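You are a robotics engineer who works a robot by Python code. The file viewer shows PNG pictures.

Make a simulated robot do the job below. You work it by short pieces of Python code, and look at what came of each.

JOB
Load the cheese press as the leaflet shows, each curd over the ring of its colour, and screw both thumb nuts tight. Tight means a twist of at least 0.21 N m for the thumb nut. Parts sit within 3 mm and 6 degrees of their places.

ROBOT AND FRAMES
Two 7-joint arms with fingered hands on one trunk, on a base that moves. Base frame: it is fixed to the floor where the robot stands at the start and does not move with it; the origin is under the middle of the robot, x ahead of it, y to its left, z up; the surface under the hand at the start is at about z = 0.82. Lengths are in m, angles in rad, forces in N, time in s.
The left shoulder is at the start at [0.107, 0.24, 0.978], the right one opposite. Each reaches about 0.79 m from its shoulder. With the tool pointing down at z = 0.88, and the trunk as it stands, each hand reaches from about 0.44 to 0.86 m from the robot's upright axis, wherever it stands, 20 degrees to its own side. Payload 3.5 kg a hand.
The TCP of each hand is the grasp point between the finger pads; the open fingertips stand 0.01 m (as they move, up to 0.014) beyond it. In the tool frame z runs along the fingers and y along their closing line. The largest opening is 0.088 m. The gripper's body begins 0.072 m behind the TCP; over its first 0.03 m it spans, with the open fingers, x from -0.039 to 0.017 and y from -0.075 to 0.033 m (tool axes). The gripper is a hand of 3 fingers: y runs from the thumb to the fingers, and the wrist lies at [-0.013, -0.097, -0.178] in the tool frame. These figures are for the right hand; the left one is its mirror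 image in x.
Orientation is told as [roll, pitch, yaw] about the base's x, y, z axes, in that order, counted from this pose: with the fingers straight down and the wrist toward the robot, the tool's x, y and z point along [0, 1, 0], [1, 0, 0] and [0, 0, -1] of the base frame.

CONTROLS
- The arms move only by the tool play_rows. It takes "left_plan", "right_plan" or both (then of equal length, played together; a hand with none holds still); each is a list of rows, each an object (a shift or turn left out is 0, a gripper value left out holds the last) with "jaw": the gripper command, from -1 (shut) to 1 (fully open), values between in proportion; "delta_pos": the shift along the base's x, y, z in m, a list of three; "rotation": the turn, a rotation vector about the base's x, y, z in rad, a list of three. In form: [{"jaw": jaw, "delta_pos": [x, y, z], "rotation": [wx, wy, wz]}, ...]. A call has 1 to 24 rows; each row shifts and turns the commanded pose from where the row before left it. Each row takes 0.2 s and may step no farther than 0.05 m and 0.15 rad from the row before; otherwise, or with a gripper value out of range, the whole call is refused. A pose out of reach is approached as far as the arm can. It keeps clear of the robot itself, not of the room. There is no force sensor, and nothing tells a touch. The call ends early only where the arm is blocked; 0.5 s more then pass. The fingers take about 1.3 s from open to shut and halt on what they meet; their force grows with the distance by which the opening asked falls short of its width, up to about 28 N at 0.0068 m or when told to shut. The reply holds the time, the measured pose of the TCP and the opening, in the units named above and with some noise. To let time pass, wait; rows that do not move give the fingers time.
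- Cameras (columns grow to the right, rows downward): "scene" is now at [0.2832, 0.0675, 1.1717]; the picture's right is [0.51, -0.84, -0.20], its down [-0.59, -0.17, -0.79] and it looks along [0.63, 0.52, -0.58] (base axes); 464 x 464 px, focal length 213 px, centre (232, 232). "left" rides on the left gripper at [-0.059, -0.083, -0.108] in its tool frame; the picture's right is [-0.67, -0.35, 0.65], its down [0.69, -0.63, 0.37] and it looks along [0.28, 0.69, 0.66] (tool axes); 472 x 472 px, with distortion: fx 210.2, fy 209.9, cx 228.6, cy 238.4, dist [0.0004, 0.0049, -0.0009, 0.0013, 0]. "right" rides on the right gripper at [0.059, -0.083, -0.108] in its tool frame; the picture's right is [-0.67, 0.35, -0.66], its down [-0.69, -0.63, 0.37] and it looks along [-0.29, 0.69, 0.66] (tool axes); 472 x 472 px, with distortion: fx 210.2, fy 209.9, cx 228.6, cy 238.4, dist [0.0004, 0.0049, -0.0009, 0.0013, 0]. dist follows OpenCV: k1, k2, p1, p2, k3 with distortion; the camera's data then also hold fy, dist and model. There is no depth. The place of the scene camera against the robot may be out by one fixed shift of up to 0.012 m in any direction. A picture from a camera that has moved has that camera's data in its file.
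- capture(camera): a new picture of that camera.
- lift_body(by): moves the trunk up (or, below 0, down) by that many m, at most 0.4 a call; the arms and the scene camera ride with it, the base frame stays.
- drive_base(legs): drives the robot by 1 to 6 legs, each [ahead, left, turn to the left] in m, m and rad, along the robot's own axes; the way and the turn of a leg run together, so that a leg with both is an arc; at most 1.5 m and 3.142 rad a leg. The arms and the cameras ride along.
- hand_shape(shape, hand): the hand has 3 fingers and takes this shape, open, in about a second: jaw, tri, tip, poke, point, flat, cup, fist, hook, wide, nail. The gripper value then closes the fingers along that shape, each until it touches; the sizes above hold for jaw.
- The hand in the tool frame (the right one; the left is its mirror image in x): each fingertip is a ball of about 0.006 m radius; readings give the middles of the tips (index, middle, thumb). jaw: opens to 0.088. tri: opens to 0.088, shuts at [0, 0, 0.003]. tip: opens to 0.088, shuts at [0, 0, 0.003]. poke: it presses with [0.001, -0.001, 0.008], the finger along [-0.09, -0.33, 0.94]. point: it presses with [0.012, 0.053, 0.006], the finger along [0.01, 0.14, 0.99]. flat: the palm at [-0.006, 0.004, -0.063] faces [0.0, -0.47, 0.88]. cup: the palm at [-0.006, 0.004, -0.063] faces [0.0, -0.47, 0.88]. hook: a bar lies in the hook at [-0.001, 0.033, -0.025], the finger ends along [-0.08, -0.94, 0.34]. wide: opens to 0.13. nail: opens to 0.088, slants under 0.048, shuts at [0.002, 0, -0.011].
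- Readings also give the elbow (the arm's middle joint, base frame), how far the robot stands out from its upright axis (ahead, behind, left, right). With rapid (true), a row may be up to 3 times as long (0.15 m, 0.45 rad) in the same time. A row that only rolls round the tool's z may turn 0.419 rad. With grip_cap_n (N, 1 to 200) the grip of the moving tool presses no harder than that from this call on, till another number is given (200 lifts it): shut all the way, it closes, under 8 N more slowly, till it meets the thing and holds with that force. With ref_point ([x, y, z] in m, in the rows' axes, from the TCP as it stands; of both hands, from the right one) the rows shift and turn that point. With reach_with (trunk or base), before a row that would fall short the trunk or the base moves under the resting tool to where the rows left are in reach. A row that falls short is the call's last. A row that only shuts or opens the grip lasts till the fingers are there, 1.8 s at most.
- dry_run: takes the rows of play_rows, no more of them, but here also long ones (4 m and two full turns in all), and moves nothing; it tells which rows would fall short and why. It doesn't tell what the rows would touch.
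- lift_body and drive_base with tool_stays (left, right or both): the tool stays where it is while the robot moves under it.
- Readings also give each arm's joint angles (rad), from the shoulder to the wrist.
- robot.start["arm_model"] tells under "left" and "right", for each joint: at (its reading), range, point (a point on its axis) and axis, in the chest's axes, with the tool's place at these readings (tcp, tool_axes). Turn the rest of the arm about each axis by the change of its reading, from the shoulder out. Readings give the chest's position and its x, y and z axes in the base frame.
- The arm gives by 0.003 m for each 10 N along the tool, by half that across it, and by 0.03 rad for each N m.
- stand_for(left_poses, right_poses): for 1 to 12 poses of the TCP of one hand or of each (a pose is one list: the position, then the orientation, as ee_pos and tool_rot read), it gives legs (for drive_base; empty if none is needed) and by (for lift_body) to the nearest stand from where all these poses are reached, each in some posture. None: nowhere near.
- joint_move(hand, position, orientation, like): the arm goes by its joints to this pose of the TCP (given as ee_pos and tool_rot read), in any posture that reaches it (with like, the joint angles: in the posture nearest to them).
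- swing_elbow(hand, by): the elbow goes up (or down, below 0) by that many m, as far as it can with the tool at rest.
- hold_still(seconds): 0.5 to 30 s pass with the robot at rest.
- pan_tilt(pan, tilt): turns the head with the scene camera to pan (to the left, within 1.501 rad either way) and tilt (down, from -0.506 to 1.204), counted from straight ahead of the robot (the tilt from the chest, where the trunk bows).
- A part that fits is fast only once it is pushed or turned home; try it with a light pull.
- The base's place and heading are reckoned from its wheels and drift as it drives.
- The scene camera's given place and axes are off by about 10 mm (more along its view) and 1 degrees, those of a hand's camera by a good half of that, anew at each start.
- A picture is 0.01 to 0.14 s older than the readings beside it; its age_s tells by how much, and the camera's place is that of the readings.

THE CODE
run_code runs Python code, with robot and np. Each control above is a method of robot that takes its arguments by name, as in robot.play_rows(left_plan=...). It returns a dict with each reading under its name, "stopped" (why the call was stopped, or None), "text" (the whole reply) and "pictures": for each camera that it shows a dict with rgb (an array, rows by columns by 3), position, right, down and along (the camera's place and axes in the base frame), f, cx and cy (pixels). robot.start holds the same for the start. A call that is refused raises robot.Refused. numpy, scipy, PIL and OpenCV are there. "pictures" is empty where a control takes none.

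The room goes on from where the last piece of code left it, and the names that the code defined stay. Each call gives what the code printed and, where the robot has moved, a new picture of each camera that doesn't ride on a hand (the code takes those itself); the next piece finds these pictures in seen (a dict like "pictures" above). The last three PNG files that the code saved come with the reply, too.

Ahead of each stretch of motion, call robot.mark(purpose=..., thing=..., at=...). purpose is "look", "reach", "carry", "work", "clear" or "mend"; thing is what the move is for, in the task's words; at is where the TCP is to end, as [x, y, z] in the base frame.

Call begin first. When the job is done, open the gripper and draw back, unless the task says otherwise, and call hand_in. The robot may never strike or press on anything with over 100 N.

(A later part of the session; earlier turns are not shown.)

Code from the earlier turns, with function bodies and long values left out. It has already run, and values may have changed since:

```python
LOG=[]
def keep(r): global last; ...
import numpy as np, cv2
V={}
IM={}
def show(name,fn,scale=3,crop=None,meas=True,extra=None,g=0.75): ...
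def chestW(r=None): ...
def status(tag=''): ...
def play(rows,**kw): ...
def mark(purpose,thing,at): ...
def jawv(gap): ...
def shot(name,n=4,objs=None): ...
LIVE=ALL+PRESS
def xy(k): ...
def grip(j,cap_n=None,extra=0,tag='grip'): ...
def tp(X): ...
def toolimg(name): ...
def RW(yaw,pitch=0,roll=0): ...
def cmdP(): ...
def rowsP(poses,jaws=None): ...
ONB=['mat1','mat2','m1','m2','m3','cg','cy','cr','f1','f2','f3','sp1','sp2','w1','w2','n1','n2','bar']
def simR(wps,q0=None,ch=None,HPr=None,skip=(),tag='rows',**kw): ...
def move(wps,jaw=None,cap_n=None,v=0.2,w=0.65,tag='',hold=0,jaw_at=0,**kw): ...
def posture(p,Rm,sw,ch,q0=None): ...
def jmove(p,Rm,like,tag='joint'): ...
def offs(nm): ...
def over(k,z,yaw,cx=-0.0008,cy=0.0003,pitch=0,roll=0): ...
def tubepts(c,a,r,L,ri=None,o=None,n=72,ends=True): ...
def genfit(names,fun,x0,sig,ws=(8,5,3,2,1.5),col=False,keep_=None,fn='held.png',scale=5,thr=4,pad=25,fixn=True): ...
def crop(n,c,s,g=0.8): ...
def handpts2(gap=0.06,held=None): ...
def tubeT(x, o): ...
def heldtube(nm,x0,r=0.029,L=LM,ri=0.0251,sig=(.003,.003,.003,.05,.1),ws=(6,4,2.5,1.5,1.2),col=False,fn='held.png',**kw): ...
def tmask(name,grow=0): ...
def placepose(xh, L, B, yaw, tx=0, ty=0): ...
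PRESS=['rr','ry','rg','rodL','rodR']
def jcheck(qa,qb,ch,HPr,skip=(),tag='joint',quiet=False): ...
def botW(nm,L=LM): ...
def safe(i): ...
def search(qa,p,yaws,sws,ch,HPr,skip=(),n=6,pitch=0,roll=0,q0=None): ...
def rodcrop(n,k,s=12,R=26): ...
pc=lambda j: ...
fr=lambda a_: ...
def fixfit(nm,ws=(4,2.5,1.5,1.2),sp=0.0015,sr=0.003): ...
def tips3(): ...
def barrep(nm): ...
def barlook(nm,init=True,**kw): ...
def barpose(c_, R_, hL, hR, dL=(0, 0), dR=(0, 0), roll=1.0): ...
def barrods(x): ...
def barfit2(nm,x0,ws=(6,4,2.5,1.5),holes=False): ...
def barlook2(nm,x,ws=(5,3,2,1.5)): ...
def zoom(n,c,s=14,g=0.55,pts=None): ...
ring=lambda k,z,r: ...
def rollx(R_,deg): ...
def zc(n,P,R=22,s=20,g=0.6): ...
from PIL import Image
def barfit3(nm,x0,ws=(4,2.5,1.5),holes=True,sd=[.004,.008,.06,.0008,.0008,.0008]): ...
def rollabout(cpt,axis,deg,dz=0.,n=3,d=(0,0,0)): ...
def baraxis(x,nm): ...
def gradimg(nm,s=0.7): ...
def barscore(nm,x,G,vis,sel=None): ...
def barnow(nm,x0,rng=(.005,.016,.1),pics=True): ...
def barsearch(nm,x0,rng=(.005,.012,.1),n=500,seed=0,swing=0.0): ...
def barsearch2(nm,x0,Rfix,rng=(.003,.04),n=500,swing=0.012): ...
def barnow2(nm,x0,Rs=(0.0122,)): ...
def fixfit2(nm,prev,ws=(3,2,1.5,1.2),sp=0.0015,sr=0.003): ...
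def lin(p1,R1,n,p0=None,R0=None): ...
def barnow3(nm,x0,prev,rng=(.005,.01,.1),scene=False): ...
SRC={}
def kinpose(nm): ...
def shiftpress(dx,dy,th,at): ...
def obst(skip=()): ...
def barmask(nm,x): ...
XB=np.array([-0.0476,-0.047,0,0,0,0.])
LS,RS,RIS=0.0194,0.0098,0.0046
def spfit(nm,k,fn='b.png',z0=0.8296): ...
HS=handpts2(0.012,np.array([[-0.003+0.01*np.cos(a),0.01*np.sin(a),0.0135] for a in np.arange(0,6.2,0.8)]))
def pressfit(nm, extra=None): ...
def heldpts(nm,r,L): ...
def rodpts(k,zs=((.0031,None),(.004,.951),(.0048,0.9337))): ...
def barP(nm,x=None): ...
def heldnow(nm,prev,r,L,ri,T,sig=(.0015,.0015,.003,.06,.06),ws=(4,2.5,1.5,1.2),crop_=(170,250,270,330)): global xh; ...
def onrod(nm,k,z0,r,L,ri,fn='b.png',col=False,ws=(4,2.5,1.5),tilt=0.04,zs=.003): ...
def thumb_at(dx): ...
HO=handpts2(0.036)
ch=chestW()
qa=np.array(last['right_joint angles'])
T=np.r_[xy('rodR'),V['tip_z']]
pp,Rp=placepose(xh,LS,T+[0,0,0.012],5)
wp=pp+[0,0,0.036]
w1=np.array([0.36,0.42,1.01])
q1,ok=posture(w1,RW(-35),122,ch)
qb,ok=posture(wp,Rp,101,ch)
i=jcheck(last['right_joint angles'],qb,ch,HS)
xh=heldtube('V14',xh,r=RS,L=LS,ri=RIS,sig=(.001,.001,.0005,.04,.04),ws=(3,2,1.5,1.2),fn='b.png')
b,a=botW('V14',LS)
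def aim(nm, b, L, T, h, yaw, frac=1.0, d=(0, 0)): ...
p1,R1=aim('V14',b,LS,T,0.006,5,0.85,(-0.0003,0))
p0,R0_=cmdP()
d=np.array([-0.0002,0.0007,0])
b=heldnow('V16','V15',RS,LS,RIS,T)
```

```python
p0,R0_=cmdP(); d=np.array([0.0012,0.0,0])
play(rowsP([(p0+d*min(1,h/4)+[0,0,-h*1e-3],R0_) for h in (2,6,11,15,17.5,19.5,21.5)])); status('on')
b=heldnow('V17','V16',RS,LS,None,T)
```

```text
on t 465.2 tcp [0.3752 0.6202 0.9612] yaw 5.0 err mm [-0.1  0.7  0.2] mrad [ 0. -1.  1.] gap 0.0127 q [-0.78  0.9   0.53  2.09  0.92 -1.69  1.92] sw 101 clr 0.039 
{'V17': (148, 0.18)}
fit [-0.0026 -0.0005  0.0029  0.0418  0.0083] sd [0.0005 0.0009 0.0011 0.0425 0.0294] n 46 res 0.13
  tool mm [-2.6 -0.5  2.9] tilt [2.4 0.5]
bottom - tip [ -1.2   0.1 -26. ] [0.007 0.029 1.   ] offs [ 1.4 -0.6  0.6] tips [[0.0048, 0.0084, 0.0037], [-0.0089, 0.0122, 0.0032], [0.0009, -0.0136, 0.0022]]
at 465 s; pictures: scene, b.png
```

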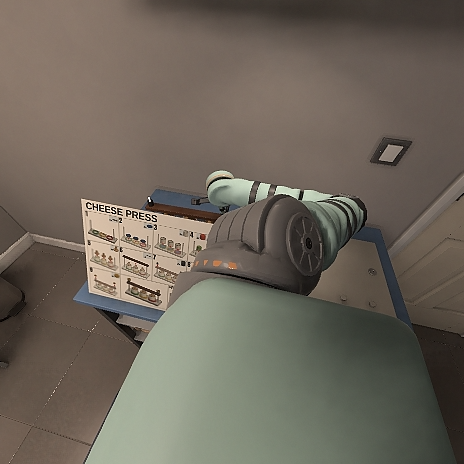

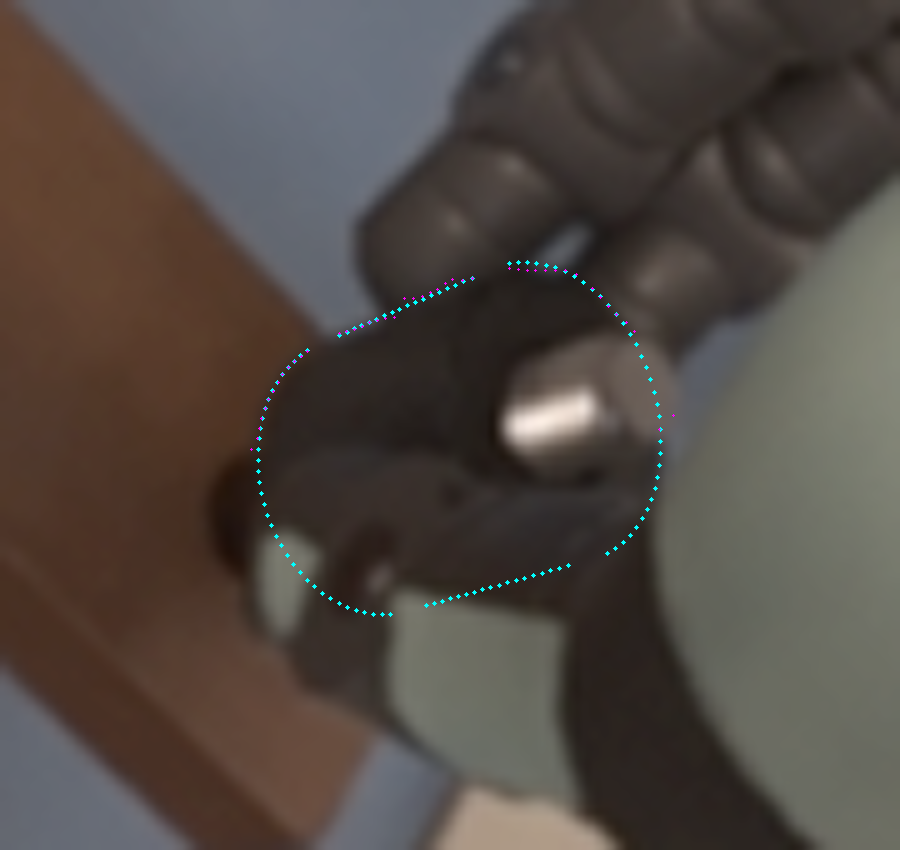

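```python
p0,R0_=cmdP()
play(rowsP([(p0+[0,0,-h*1e-3],R0_) for h in (3,7,11,14,15.5)])); status('down')
mark('clear','spacer',[0.378,0.6,1.0]); grip(jawv(0.034),5)
shot('V18',objs=PRESS); barmask('V18',XB); fixfit2('V18','V17')
x=onrod('V18','rodR',0.9337,RS,LS,None)
```

```text
down t 466.5 tcp [0.3752 0.6194 0.9448] yaw 5.2 err mm [-0.1 -0.1 -0.7] mrad [-1. -2. -2.] gap 0.0128 q [-0.77  0.9   0.48  2.05  0.87 -1.65  1.92] sw 100 clr 0.031 
grip t 467.9 tcp [0.3775 0.6207 0.9456] yaw 5.2 err mm [2.3 1.2 0.1] mrad [-1. -2. -2.] gap 0.0337 q [-0.76  0.9   0.48  2.05  0.87 -1.64  1.92] sw 100 clr 0.031 
   tips [[0.0066, 0.0233, 0.0029], [-0.0098, 0.0219, 0.0031], [0.0003, -0.0243, 0.0014]]
{'V18': (156, 0.12)}
fit [ 0.3773  0.6157  0.9361  0.0091 -0.0088] sd [0.0004 0.0003 0.0006 0.0303 0.0233] n 53 res 0.12
off rod mm [-0.3 -0.2] bottom z 0.9361 top 0.9555 tilt [ 0.5 -0.5]
at 468 s; pictures: scene, b.png
```

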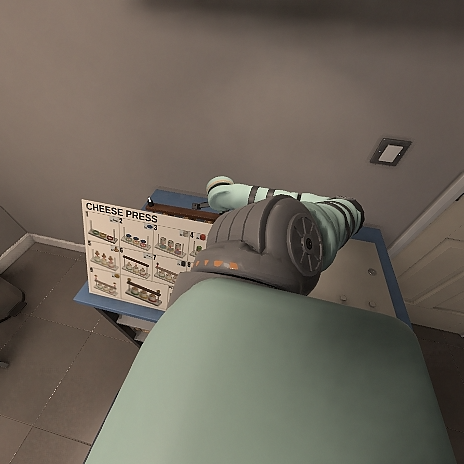

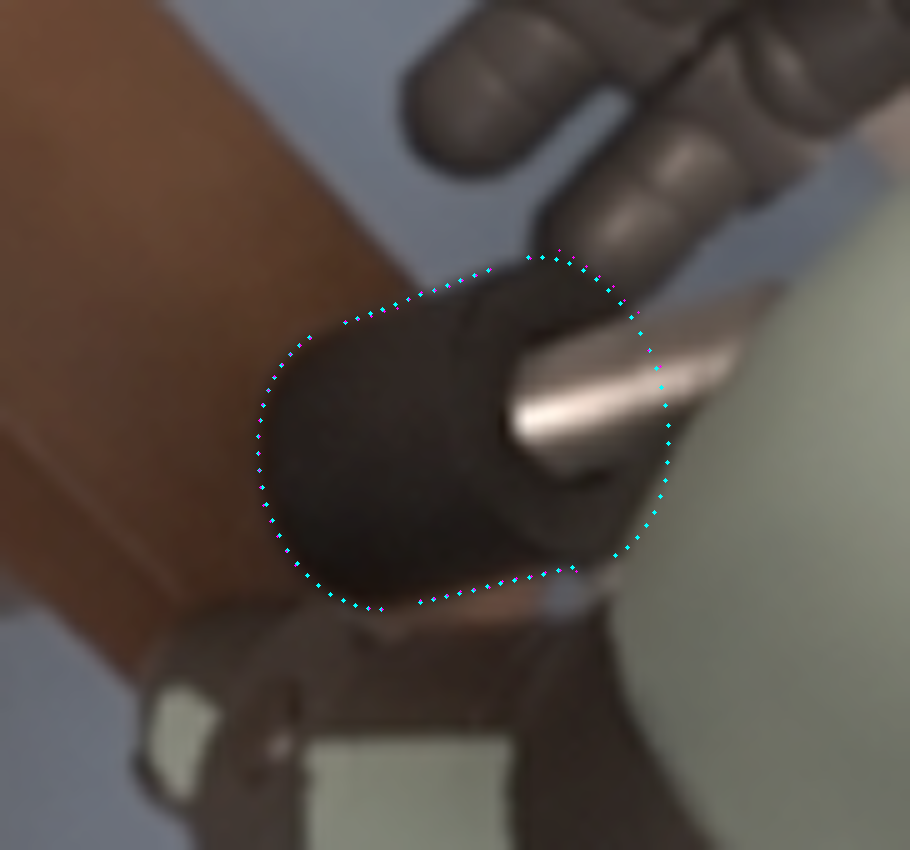

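```python
ch=chestW(); p0,R0_=cmdP(); way=[(p0+[0,0,0.045],R0_),(p0+[0,-0.03,0.07],RW(0))]
qa=simR(way,HPr=HO,skip=('bar','rodR'))
HN=handpts2(0.088)
out=search(qa,np.r_[xy('w1'),0.89],range(-50,11,10),range(100,141,10),ch,HO,n=8)
for y in (-10,-25,-40):
    simR(way+[(np.r_[xy('w1'),0.96],RW(y)),(np.r_[xy('w1'),0.89],RW(y)),(np.r_[xy('w1'),0.826],RW(y))],HPr=HO,skip=('bar','rodR','w1'))
```

```text
rows leaf 0.038 obj 0.063 (end 0.126) margin 0.25 j1 sw 100>101 [-0.9   0.89  0.75  2.18  1.14 -1.81  1.98]
   -30 110 9.63 {'leaf': 0.049, 'obj': 0.038, 'wall': 0.192, 'tilt': 1.147, 'dev': 0.015, 'dq': 0.379, 'len': 0.177, 'mg': 0.32} [-0.83  0.51  0.62  1.98  0.77 -1.78  2.17]
   -30 120 9.57 {'leaf': 0.048, 'obj': 0.038, 'wall': 0.188, 'tilt': 2.168, 'dev': 0.021, 'dq': 0.494, 'len': 0.18, 'mg': 0.405} [-0.75  0.4   0.71  1.98  0.71 -1.82  2.04]
   -20 120 9.55 {'leaf': 0.054, 'obj': 0.038, 'wall': 0.188, 'tilt': 2.27, 'dev': 0.02, 'dq': 0.542, 'len': 0.179, 'mg': 0.38} [-0.77  0.35  0.74  2.    0.65 -1.65  1.78]
   -10 120 9.53 {'leaf': 0.061, 'obj': 0.038, 'wall': 0.189, 'tilt': 2.26, 'dev': 0.018, 'dq': 0.586, 'len': 0.178, 'mg': 0.36} [-0.79  0.31  0.77  2.01  0.64 -1.48  1.52]
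   -30 130 9.51 {'leaf': 0.046, 'obj': 0.038, 'wall': 0.182, 'tilt': 3.725, 'dev': 0.029, 'dq': 0.601, 'len': 0.186, 'mg': 0.5} [-0.65  0.29  0.81  1.99  0.64 -1.84  1.89]
   -20 130 9.49 {'leaf': 0.053, 'obj': 0.038, 'wall': 0.183, 'tilt': 3.734, 'dev': 0.027, 'dq': 0.647, 'len': 0.185, 'mg': 0.478} [-0.67  0.24  0.84  2.    0.61 -1.67  1.63]
   -10 130 9.47 {'leaf': 0.062, 'obj': 0.038, 'wall': 0.184, 'tilt': 3.559, 'dev': 0.025, 'dq': 0.687, 'len': 0.183, 'mg': 0.463} [-0.69  0.2   0.88  2.01  0.62 -1.52  1.37]
   -30 140 9.46 {'leaf': 0.043, 'obj': 0.038, 'wall': 0.176, 'tilt': 5.791, 'dev': 0.039, 'dq': 0.697, 'len': 0.196, 'mg': 0.523} [-0.55  0.19  0.92  1.99  0.56 -1.85  1.74]
rows leaf 0.039 obj 0.031 (end 0.031) margin 0.25 j1 sw 100>113 [-0.77  0.33  0.63  1.82  0.47 -1.26  1.56]
rows leaf 0.039 obj 0.034 (end 0.034) margin 0.25 j1 sw 100>107 [-0.78  0.47  0.51  1.8   0.55 -1.5   2.03]
rows leaf 0.039 obj 0.040 (end 0.040) margin 0.25 j1 sw 100>102 [-0.76  0.6   0.42  1.76  0.74 -1.73  2.43]
at 468 s; pictures: none, as the robot has not moved
```

```python
mark('clear','spacer',way[1][0]); move(way,v=0.14,tag='up')
mark('reach','washer',np.r_[xy('w1'),0.825])
ch=chestW(); qa=np.array(last['right_joint angles']); pa=np.r_[xy('w1'),0.875]
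qb,ok=posture(pa,RW(-10),124,ch); i=jcheck(qa,qb,ch,HO,skip=('w1',)); assert ok; safe(i)
simR([(np.r_[xy('w1'),0.824],RW(-10))],q0=qb,HPr=HO,skip=('w1',))
jmove(pa,RW(-10),qb)
keep(robot.hand_shape(shape='nail',hand='right')); status('nail'); print(last['right_fingertips'])
shot('V19',objs=ONB); IM['V19']['mask'][:]=False
Image.fromarray(crop('V19',(0,0,472,472),2)).save('a.png')
Image.fromarray(zc('V19',np.r_[xy('w1'),0.83],30,15,0.7)).save('b.png')
```

```text
up t 469.4 tcp [0.3732 0.59   1.0168] yaw 0.1 err mm [-2.   0.5  1.3] mrad [-2.  5. -2.] gap 0.034 q [-0.88  0.85  0.78  2.2   1.14 -1.84  1.95] sw 104 clr 0.070 
joint leaf 0.060 obj 0.039 wall 0.186 tilt 3 len 0.19 dev 0.021 dq 0.60 zmin 0.875 zmax 1.016 margin 0.41 [-0.75  0.25  0.8   1.98  0.59 -1.45  1.45]
rows leaf 0.072 obj 0.029 (end 0.029) margin 0.42 j1 sw 122>122 [-0.7   0.23  0.73  1.83  0.45 -1.28  1.42]
joint t 470.8 tcp [0.3721 0.4699 0.8751] yaw -10.0 err mm [-0.6 -0.1  0.1] mrad [ 0.  0. -1.] gap 0.034 q [-0.74  0.24  0.81  1.97  0.59 -1.44  1.42] sw 123 clr 0.070 
nail t 471.7 tcp [0.3719 0.4696 0.8762] yaw -10.0 err mm [-0.8 -0.4  1.2] mrad [ 0.  2. -1.] gap 0.0829 q [-0.73  0.24  0.81  1.97  0.59 -1.44  1.42] sw 123 clr 0.070 
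[[0.0013, 0.0483, 0.002], [-0.0082, -0.0033, -0.0378], [0.0002, -0.049, 0.0017]]
at 472 s; pictures: scene, a.png, b.png
```

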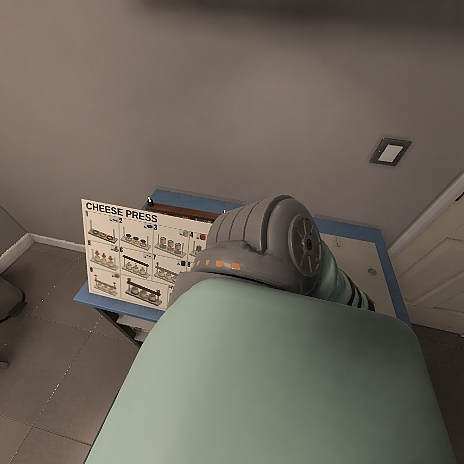

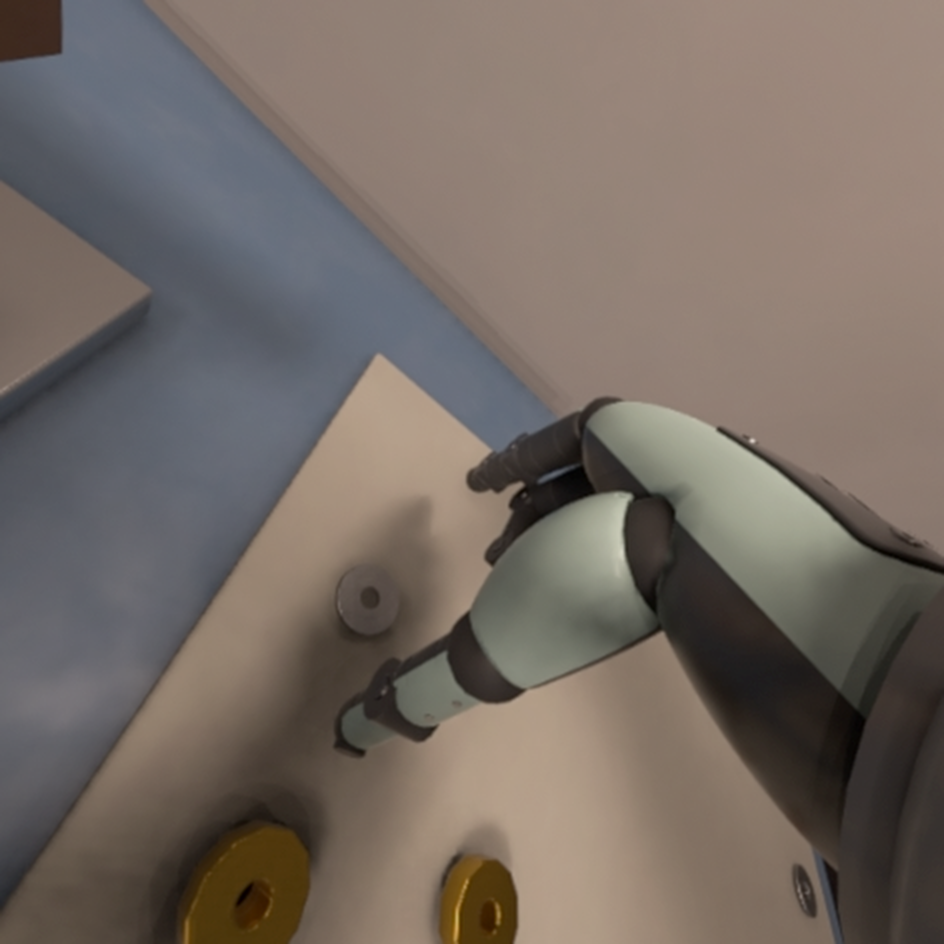

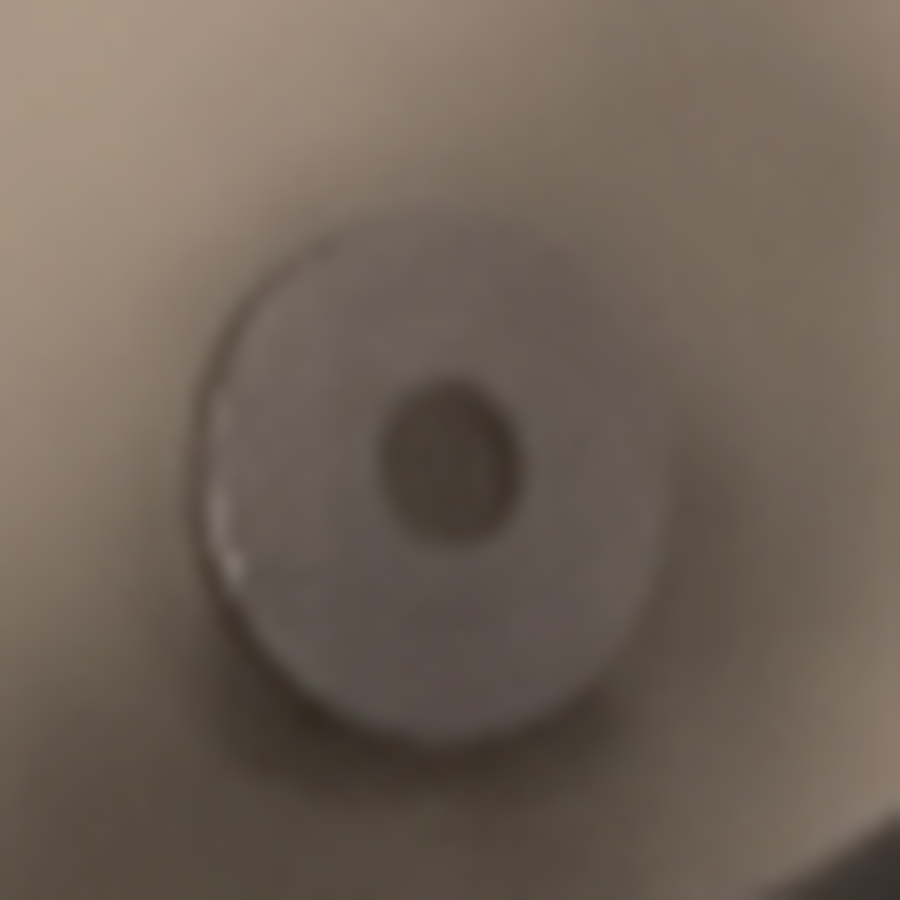

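```python
x=genfit(['V19'],lambda x,o:tubepts(np.r_[x[:2],(x[3]+x[4])/2],[0,0,1.],x[2],x[4]-x[3],x[5],o,n=48),[*xy('w1'),0.0147,0.8297,0.8317,0.0046],[.004,.004,.001,.0003,.001,.001],ws=(5,3,2,1.5),fn='b.png',thr=2.5)
print(offs('V19'),xy('w1')); V['w1_x'],V['w1_y']=x[0],x[1]
for q0,part,q1,*_ in LOG:
    pass
print([ (n,IM[n]['r']['right_finger_gap'],IM[n]['r']['right_fingertips'],round(kinpose(n)[0][2],4)) for n in IM if 'r' in IM[n] and IM[n]['r'].get('right_shape')=='nail'])
```

```text
fit [0.372  0.4703 0.0141 0.8298 0.8309 0.0044] sd [0.0003 0.0003 0.0002 0.0003 0.0007 0.0001] n 118 res 0.14
(array([ 0.0002, -0.0001,  0.0002]), array([ 0.0029,  0.0005, -0.0003])) [0.3727 0.47  ]
[('C4', 0.0654, [[0.0004, 0.0269, -0.0009], [-0.0066, -0.0032, -0.0421], [0.0004, -0.0288, -0.0011]], np.float64(0.8485)), ('C5', 0.0711, [[0.0, 0.0383, 0.0034], [-0.0068, -0.0025, -0.0396], [0.0002, -0.0383, 0.0025]], np.float64(0.8374)), ('C6', 0.0, [[0.0038, 0.0035, -0.009], [-0.0068, -0.0025, -0.0396], [0.0018, -0.0057, -0.0113]], np.float64(0.8282)), ('C7', 0.0633, [[0.0005, 0.0367, -0.002], [-0.0068, -0.0025, -0.0396], [-0.0015, -0.0386, -0.0021]], np.float64(0.8297)), ('C8', 0.0636, [[0.0005, 0.0367, -0.002], [-0.0068, -0.0025, -0.0396], [0.0008, -0.0385, -0.0016]], np.float64(0.8262)), ('C9', 0.0, [[0.0029, 0.0043, -0.0101], [-0.0068, -0.0025, -0.0396], [0.0018, -0.0053, -0.0109]], np.float64(0.826)), ('E1', 0.0172, [[0.0029, 0.0108, -0.0121], [-0.0079, -0.0028, -0.0411], [0.0029, -0.0139, -0.0131]], np.float64(0.8358)), ('E2', 0.0172, [[0.0029, 0.0108, -0.0121], [-0.0079, -0.0028, -0.0411], [0.0029, -0.0139, -0.0131]], np.float64(0.8358)), ('E3', 0.0206, [[0.0023, 0.0148, -0.0106], [-0.0084, -0.003, -0.0387], [0.0012, -0.0158, -0.0122]], np.float64(0.8188)), ('E4', 0.0207, [[0.0017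, 0.0171, -0.0105], [-0.0084, -0.003, -0.0387], [0.0012, -0.0158, -0.0122]], np.float64(0.8192)), ('E5', 0.0248, [[0.0019, 0.0195, -0.0104], [-0.0084, -0.003, -0.0387], [0.0022, -0.0174, -0.0115]], np.float64(0.8498)), ('E6', 0.0248, [[0.0019, 0.0195, -0.0104], [-0.0084, -0.003, -0.0387], [0.0022, -0.0174, -0.0115]], np.float64(0.8498)), ('E7', 0.0248, [[0.0019, 0.0195, -0.0104], [-0.0084, -0.003, -0.0387], [0.0022, -0.0174, -0.0115]], np.float64(0.8498)), ('E8', 0.0201, [[0.0022, 0.0146, -0.0115], [-0.0084, -0.003, -0.0387], [0.0011, -0.0159, -0.0123]], np.float64(0.8679)), ('E9', 0.0201, [[0.0022, 0.0146, -0.0115], [-0.0084, -0.003, -0.0387], [0.0011, -0.0159, -0.0123]], np.float64(0.8679)), ('E10', 0.0201, [[0.0028, 0.0159, -0.01], [-0.0084, -0.003, -0.0387], [0.0011, -0.0159, -0.0123]], np.float64(0.867)), ('E11', 0.0201, [[0.0028, 0.0159, -0.01], [-0.0084, -0.003, -0.0387], [0.0011, -0.0159, -0.0123]], np.float64(0.867)), ('E12', 0.0197, [[0.0028, 0.0159, -0.01], [-0.0084, -0.003, -0.0387], [0.0011, -0.0168, -0.0115]], np.float64(0.8746)), ('E13', 0.0197, [[0.0028, 0.0159, -0.01], [-0.0084, -0.003, -0.0387], [0.0011, -0.0168, -0.0115]], np.float64(0.8746)), ('E14', 0.0197, [[0.0028, 0.0159, -0.01], [-0.0084, -0.003, -0.0387], [0.0011, -0.0168, -0.0115]], np.float64(0.8582)), ('E15', 0.0014, [[0.003, 0.0038, -0.0102], [-0.0073, -0.0031, -0.0448], [0.002, -0.0103, -0.0122]], np.float64(0.8578)), ('E16', 0.0001, [[0.0041, 0.0042, -0.0102], [-0.008, -0.0026, -0.0486], [0.002, -0.0103, -0.0122]], np.float64(0.881)), ('E17', 0.0001, [[0.0041, 0.0042, -0.0102], [-0.008, -0.0026, -0.0486], [0.002, -0.0103, -0.0122]], np.float64(0.8633)), ('E18', 0.0131, [[0.0018, 0.0113, -0.0107], [-0.0071, -0.0031, -0.0401], [0.0019, -0.0125, -0.0108]], np.float64(0.9044)), ('V19', 0.0829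, [[0.0013, 0.0483, 0.002], [-0.0082, -0.0033, -0.0378], [0.0002, -0.049, 0.0017]], np.float64(0.8762))]
at 472 s; pictures: b.png
```

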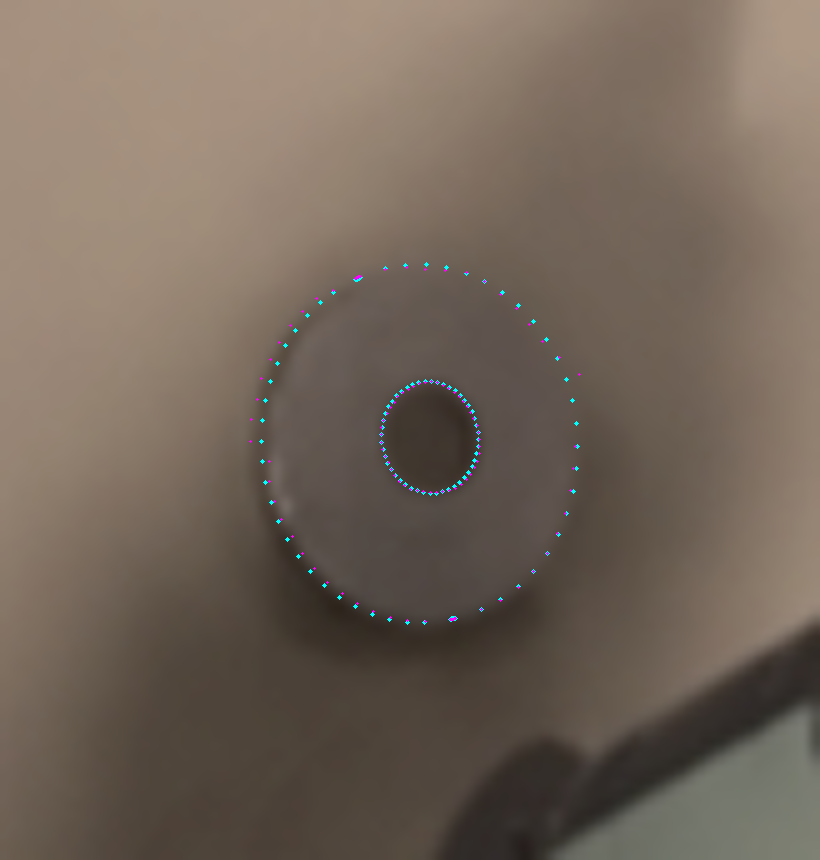

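```python
RWa,LWa,RIW=0.0144,0.002,0.0045
OFF=np.array([0.0003,0,0]); pg,Rg=over('w1',0.838,-10,cx=0.002,cy=-0.0007)
p0,R0_=cmdP()
play(rowsP([(p0+(pg-p0)*[1,1,f],Rg) for f in (0.1,0.3,0.5,0.7,0.9,1.0)],[jawv(0.040)]*6),grip_cap_n=5); status('above'); print(last['right_fingertips'])
def wafit(nm,k,fn='b.png',mask=None):
    x=genfit([nm],lambda x,o:tubepts(np.r_[x[:2],x[2]+LWa/2],[0,0,1.],RWa,LWa,RIW,o,n=48),[*xy(k),0.8297],[.003,.003,.0004],ws=(5,3,2,1.5),fn=fn,thr=2.5)
    pt,Rt=toolimg(nm); c=(np.r_[x[:2],x[2]+LWa/2]-pt)@Rt; print('centre in tool mm',(c*1000).round(1)); return c
shot('V20',objs=ONB); c=wafit('V20','w1')
Image.fromarray(zoom('V20',(150,220,290,360),7,0.6)).save('a.png')
```

```text
above t 473.4 tcp [0.3717 0.4684 0.8366] yaw -10.0 err mm [-0.3  0.2 -1.4] mrad [ 0.  2. -1.] gap 0.0401 q [-0.7   0.22  0.76  1.86  0.49 -1.31  1.4 ] sw 123 clr 0.080 
[[0.0017, 0.0248, -0.0119], [-0.0075, -0.0024, -0.0395], [-0.0001, -0.0259, -0.0115]]
fit [0.3715 0.4695 0.8296] sd [0.0002 0.0002 0.0004] n 89 res 0.2
centre in tool mm [ 1.6 -1.4  6.3]
at 473 s; pictures: scene, b.png, a.png
```

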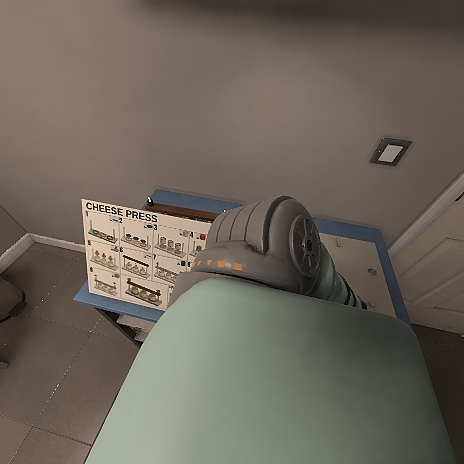

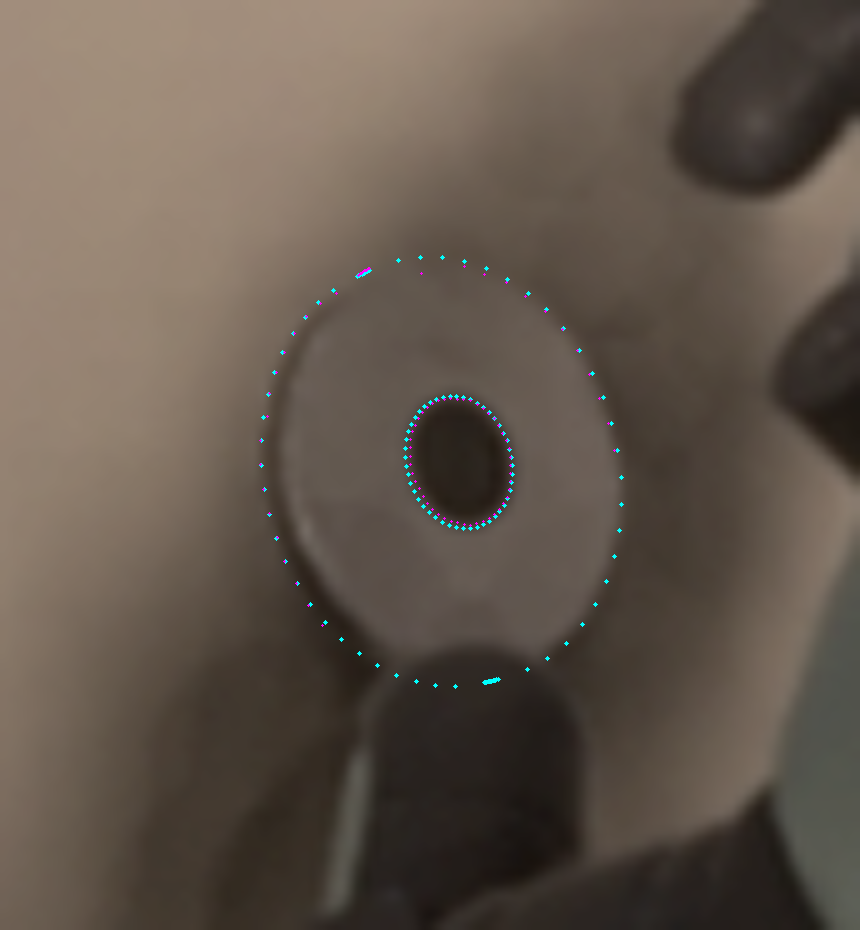

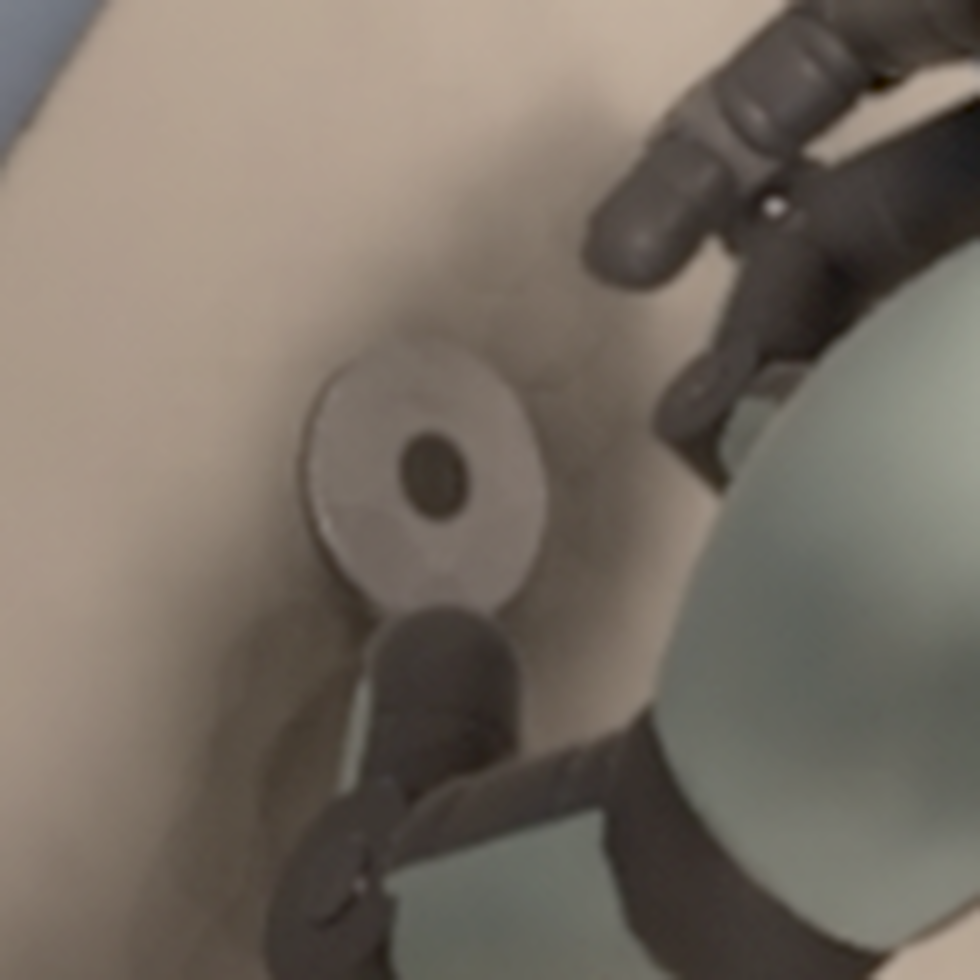

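```python
p0,R0_=cmdP(); d=R0_@np.array([c[0]-0.0014,c[1]+0.0006,0])
play(rowsP([(p0+d+[0,0,-h*1e-3],R0_) for h in (3,7.5,11.5,14,16)])); status('down'); print(last['right_fingertips'])
shot('V21',objs=ONB); c=wafit('V21','w1',fn=None)
Image.fromarray(zoom('V21',(170,230,290,350),8,0.6)).save('a.png')
```

```text
down t 474.9 tcp [0.3715 0.468  0.8244] yaw -10.0 err mm [ 0.2 -0.5  2.4] mrad [-2.  2. -1.] gap 0.0406 q [-0.69  0.22  0.75  1.81  0.44 -1.26  1.39] sw 123 clr 0.083 
[[0.0015, 0.0263, -0.0109], [-0.0075, -0.0024, -0.0395], [-0.0005, -0.0266, -0.0119]]
fit [0.371  0.4708 0.8295] sd [0.0003 0.0002 0.0004] n 84 res 0.34
centre in tool mm [ 1.4 -1.1 -8.4]
at 475 s; pictures: scene, a.png
```

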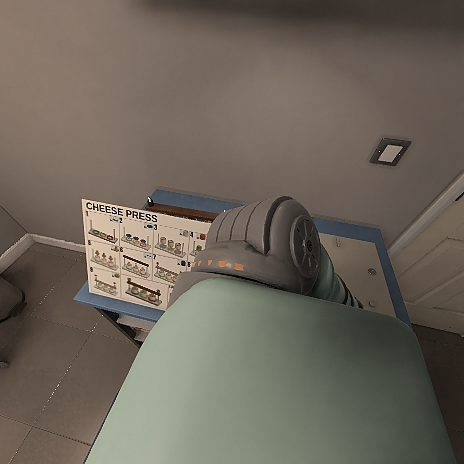

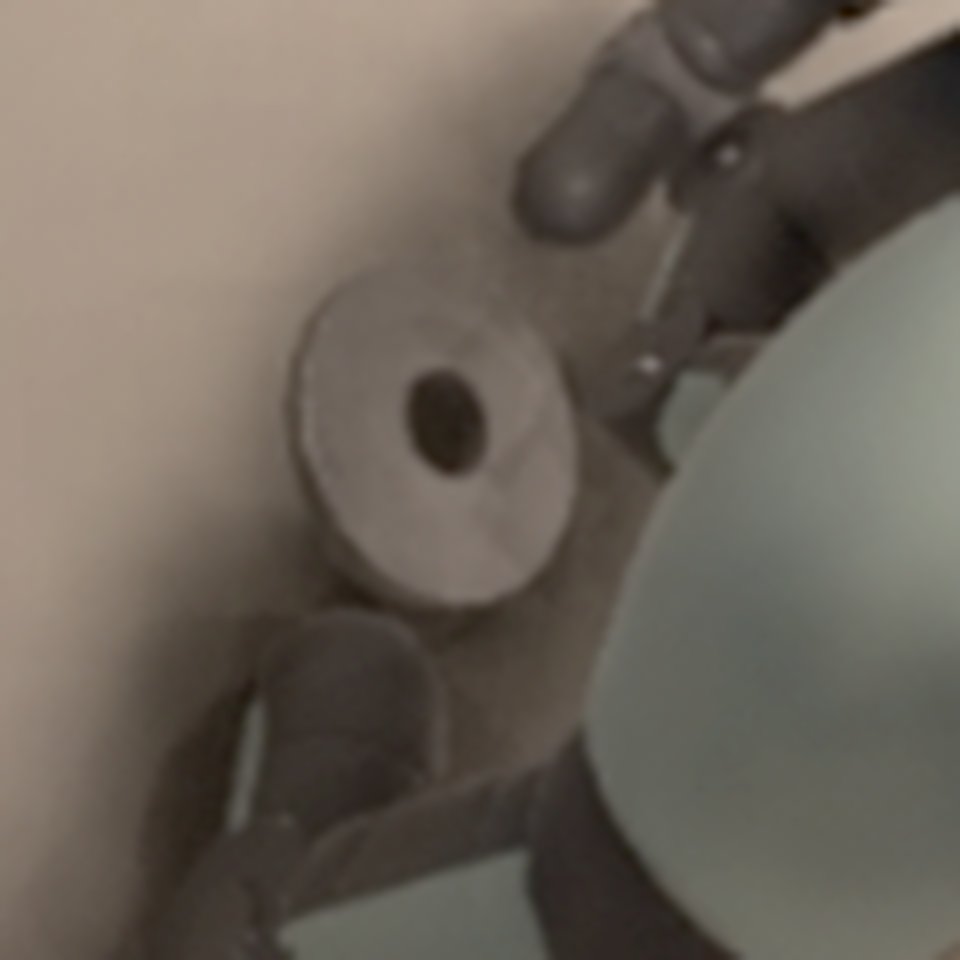

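```python
grip(-1,5)
p0,R0_=cmdP(); mark('carry','washer',np.r_[xy('rodL'),0.95])
play(rowsP([(p0+[0,0,h*1e-3],R0_) for h in (4,10,18,26,34)])); status('lifted'); print(last['right_fingertips'])
shot('V22',objs=ONB); Image.fromarray(zoom('V22',(170,230,290,350),8,0.6)).save('a.png')
```

```text
grip t 475.6 tcp [0.3721 0.4681 0.8243] yaw -10.0 err mm [ 0.7 -0.4  2.3] mrad [-3.  2.  0.] gap 0.0299 q [-0.68  0.22  0.75  1.81  0.44 -1.26  1.39] sw 123 clr 0.082 
   tips [[0.0004, 0.0188, -0.0111], [-0.0075, -0.0024, -0.0395], [0.0003, -0.0217, -0.0116]]
lifted t 477.0 tcp [0.3718 0.4694 0.857 ] yaw -10.0 err mm [0.5 0.9 1. ] mrad [-1. -0.  0.] gap 0.0211 q [-0.71  0.22  0.79  1.91  0.53 -1.38  1.4 ] sw 124 clr 0.075 
[[0.0016, 0.0158, -0.01], [-0.0067, -0.0031, -0.044], [0.0017, -0.0194, -0.0106]]
at 477 s; pictures: scene, a.png
```

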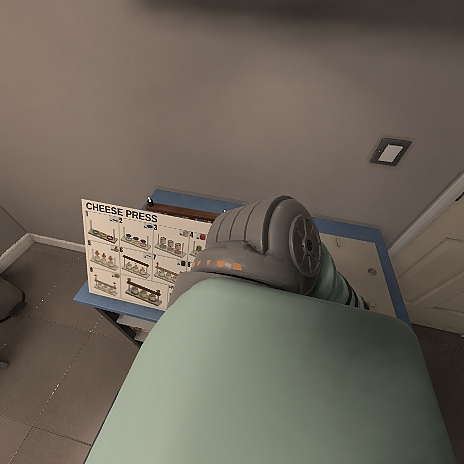

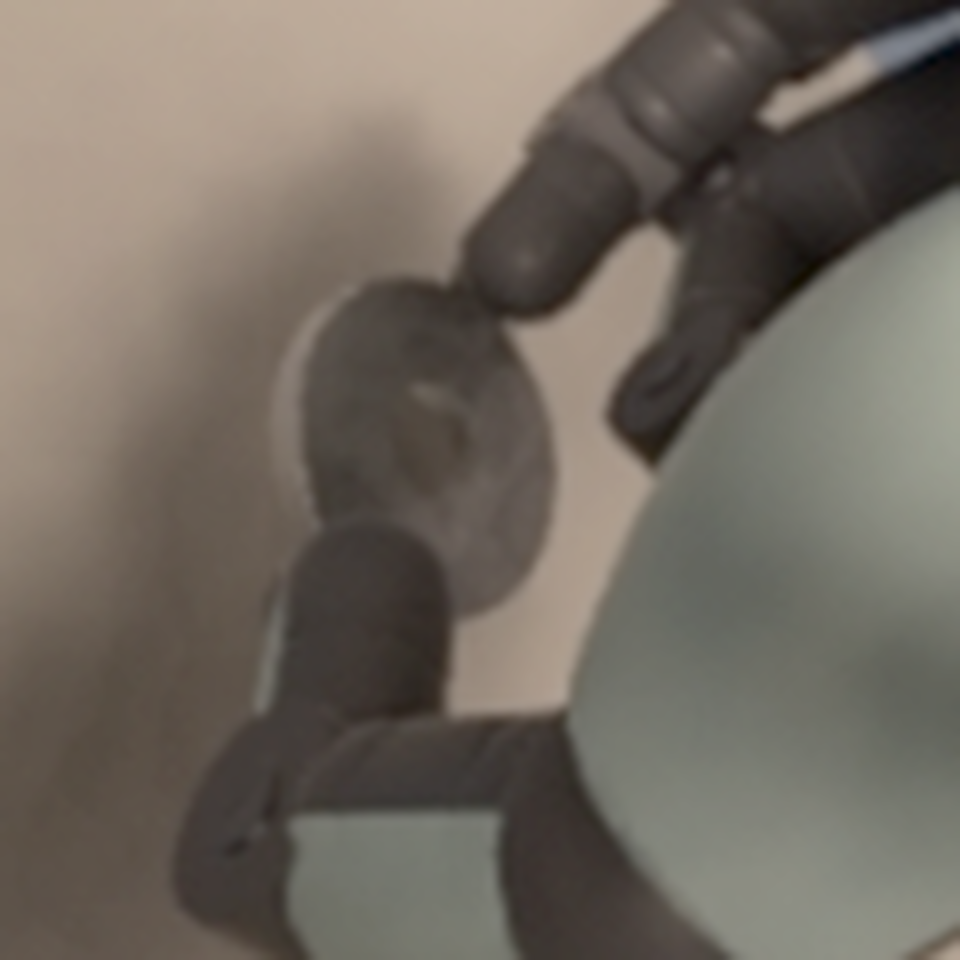

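```python
ONB.remove('w1'); LIVE.remove('w1')
def nmask(nm,rt=12,ri=9):
    m=np.zeros((472,472),np.uint8); ft=np.array(IM[nm]['r']['right_fingertips']); f=lambda u:(int(round(u[0])),int(round(u[1])))
    t=tp(ft[2])[0]; t2=tp(ft[2]+[0,-0.016,-0.006])[0]; i=tp(ft[0])[0]; i2=tp(ft[0]+[0,0.014,-0.014])[0]
    cv2.line(m,f(t),f(t2),1,2*rt); cv2.line(m,f(i),f(i2),1,2*ri); IM[nm]['mask']=m>0; return t,i
print(nmask('V22'))
print(SRC.get('tubeT',[0,0])[1])
for t0 in ((0.2,0),(-0.2,0)):
    xh=heldtube('V22',np.array([0.0015,-0.0015,-0.007,*t0]),r=RWa,L=LWa,ri=None,sig=(.002,.002,.002,.3,.15),ws=(4,3,2,1.5),fn='b.png' if t0[0]>0 else 'c.png',thr=2.5)
```

```text
(array([214.76  , 306.8776]), array([234.852 , 263.3594]))
0
fit [-0.0016  0.0011 -0.0034  0.0535  0.1265] sd [0.0004 0.0006 0.0008 0.0222 0.02  ] n 77 res 0.21
  tool mm [-1.6  1.1 -3.4] tilt [3.1 7.2]
fit [-0.0005 -0.     -0.0033 -0.023   0.0214] sd [0.0005 0.0006 0.0008 0.0277 0.0204] n 86 res 0.14
  tool mm [-0.5 -0.  -3.3] tilt [-1.3  1.2]
at 477 s; pictures: b.png, c.png
```

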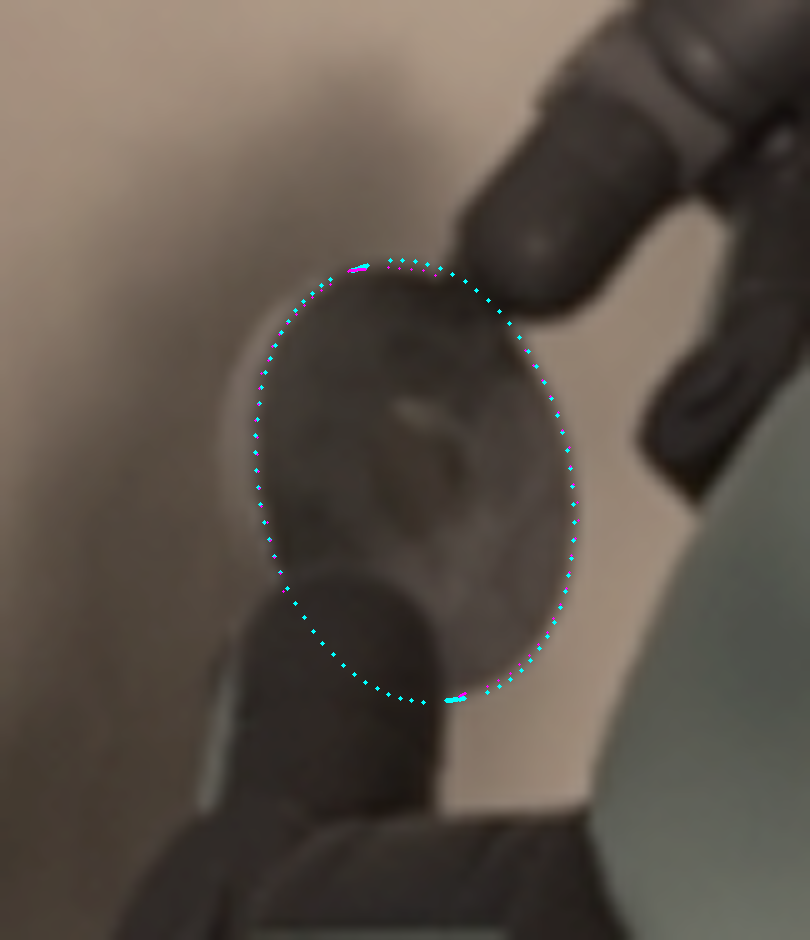

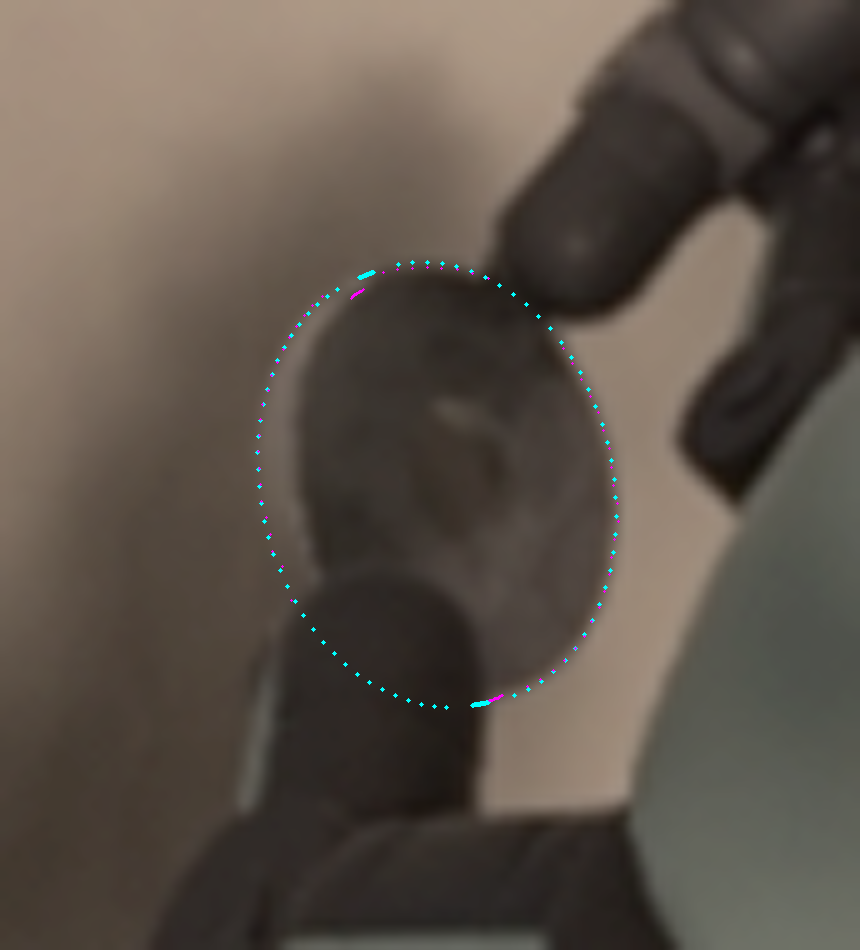

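```python
def discpts(c,a,r,L,ri,o,n=64,near=True):
    P,T,K=tubepts(c,a,r,L,ri,o,n=n); k=K!='s'; P,T,K=P[k],T[k],K[k]
    if near:
        b=K=='b'; a_=np.array(a)/np.linalg.norm(a); s=np.sign((o-c)@a_); P=np.vstack([P,P[b][4:-4]+s*L*a_]); T=np.vstack([T,T[b][4:-4]]); K=np.r_[K,['f']*(b.sum()-8)]
    return P,T,K
for nm in ('V19','V20','V21'):
    if nm!='V19': nmask(nm)
    x=genfit([nm],lambda x,o:discpts(np.r_[x[:2],x[3]+x[4]/2],[0,0,1.],x[2],x[4],x[5],o),[0.3715,0.4703,0.0141,0.8297,0.0025,0.0044],[.004,.004,.001,.0001,.001,.001],ws=(2.5,1.5,1.2,1),fn={'V19':None,'V20':'a.png','V21':'b.png'}[nm],thr=2.0)
pt,Rt=toolimg('V22')
x=genfit(['V22'],lambda x,o:discpts(pt+Rt@x[:3],Rt@tubeT(x,o),0.0141,x[5],None,o),[0.0005,-0.0015,-0.006,0,0.05,0.003],(.002,.002,.003,.2,.15,.001),ws=(2.5,2,1.5,1.2),fn='c.png',thr=2.0)
```

```text
fit [0.3711 0.4711 0.0139 0.8297 0.0031 0.0044] sd [0.0003 0.0002 0.0002 0.0001 0.0006 0.0001] n 147 res 0.13
fit [0.371  0.47   0.0139 0.8297 0.0029 0.0043] sd [0.0002 0.0002 0.0002 0.0001 0.0004 0.0001] n 139 res 0.08
fit [0.3721 0.4701 0.014  0.8297 0.0005 0.0043] sd [0.0002 0.0002 0.0002 0.0001 0.0004 0.0001] n 148 res 0.12
fit [-0.     -0.0006 -0.0042  0.0244  0.0557  0.0035] sd [0.0006 0.0008 0.0011 0.0184 0.0209 0.0003] n 62 res 0.1
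at 477 s; pictures: a.png, b.png, c.png
```

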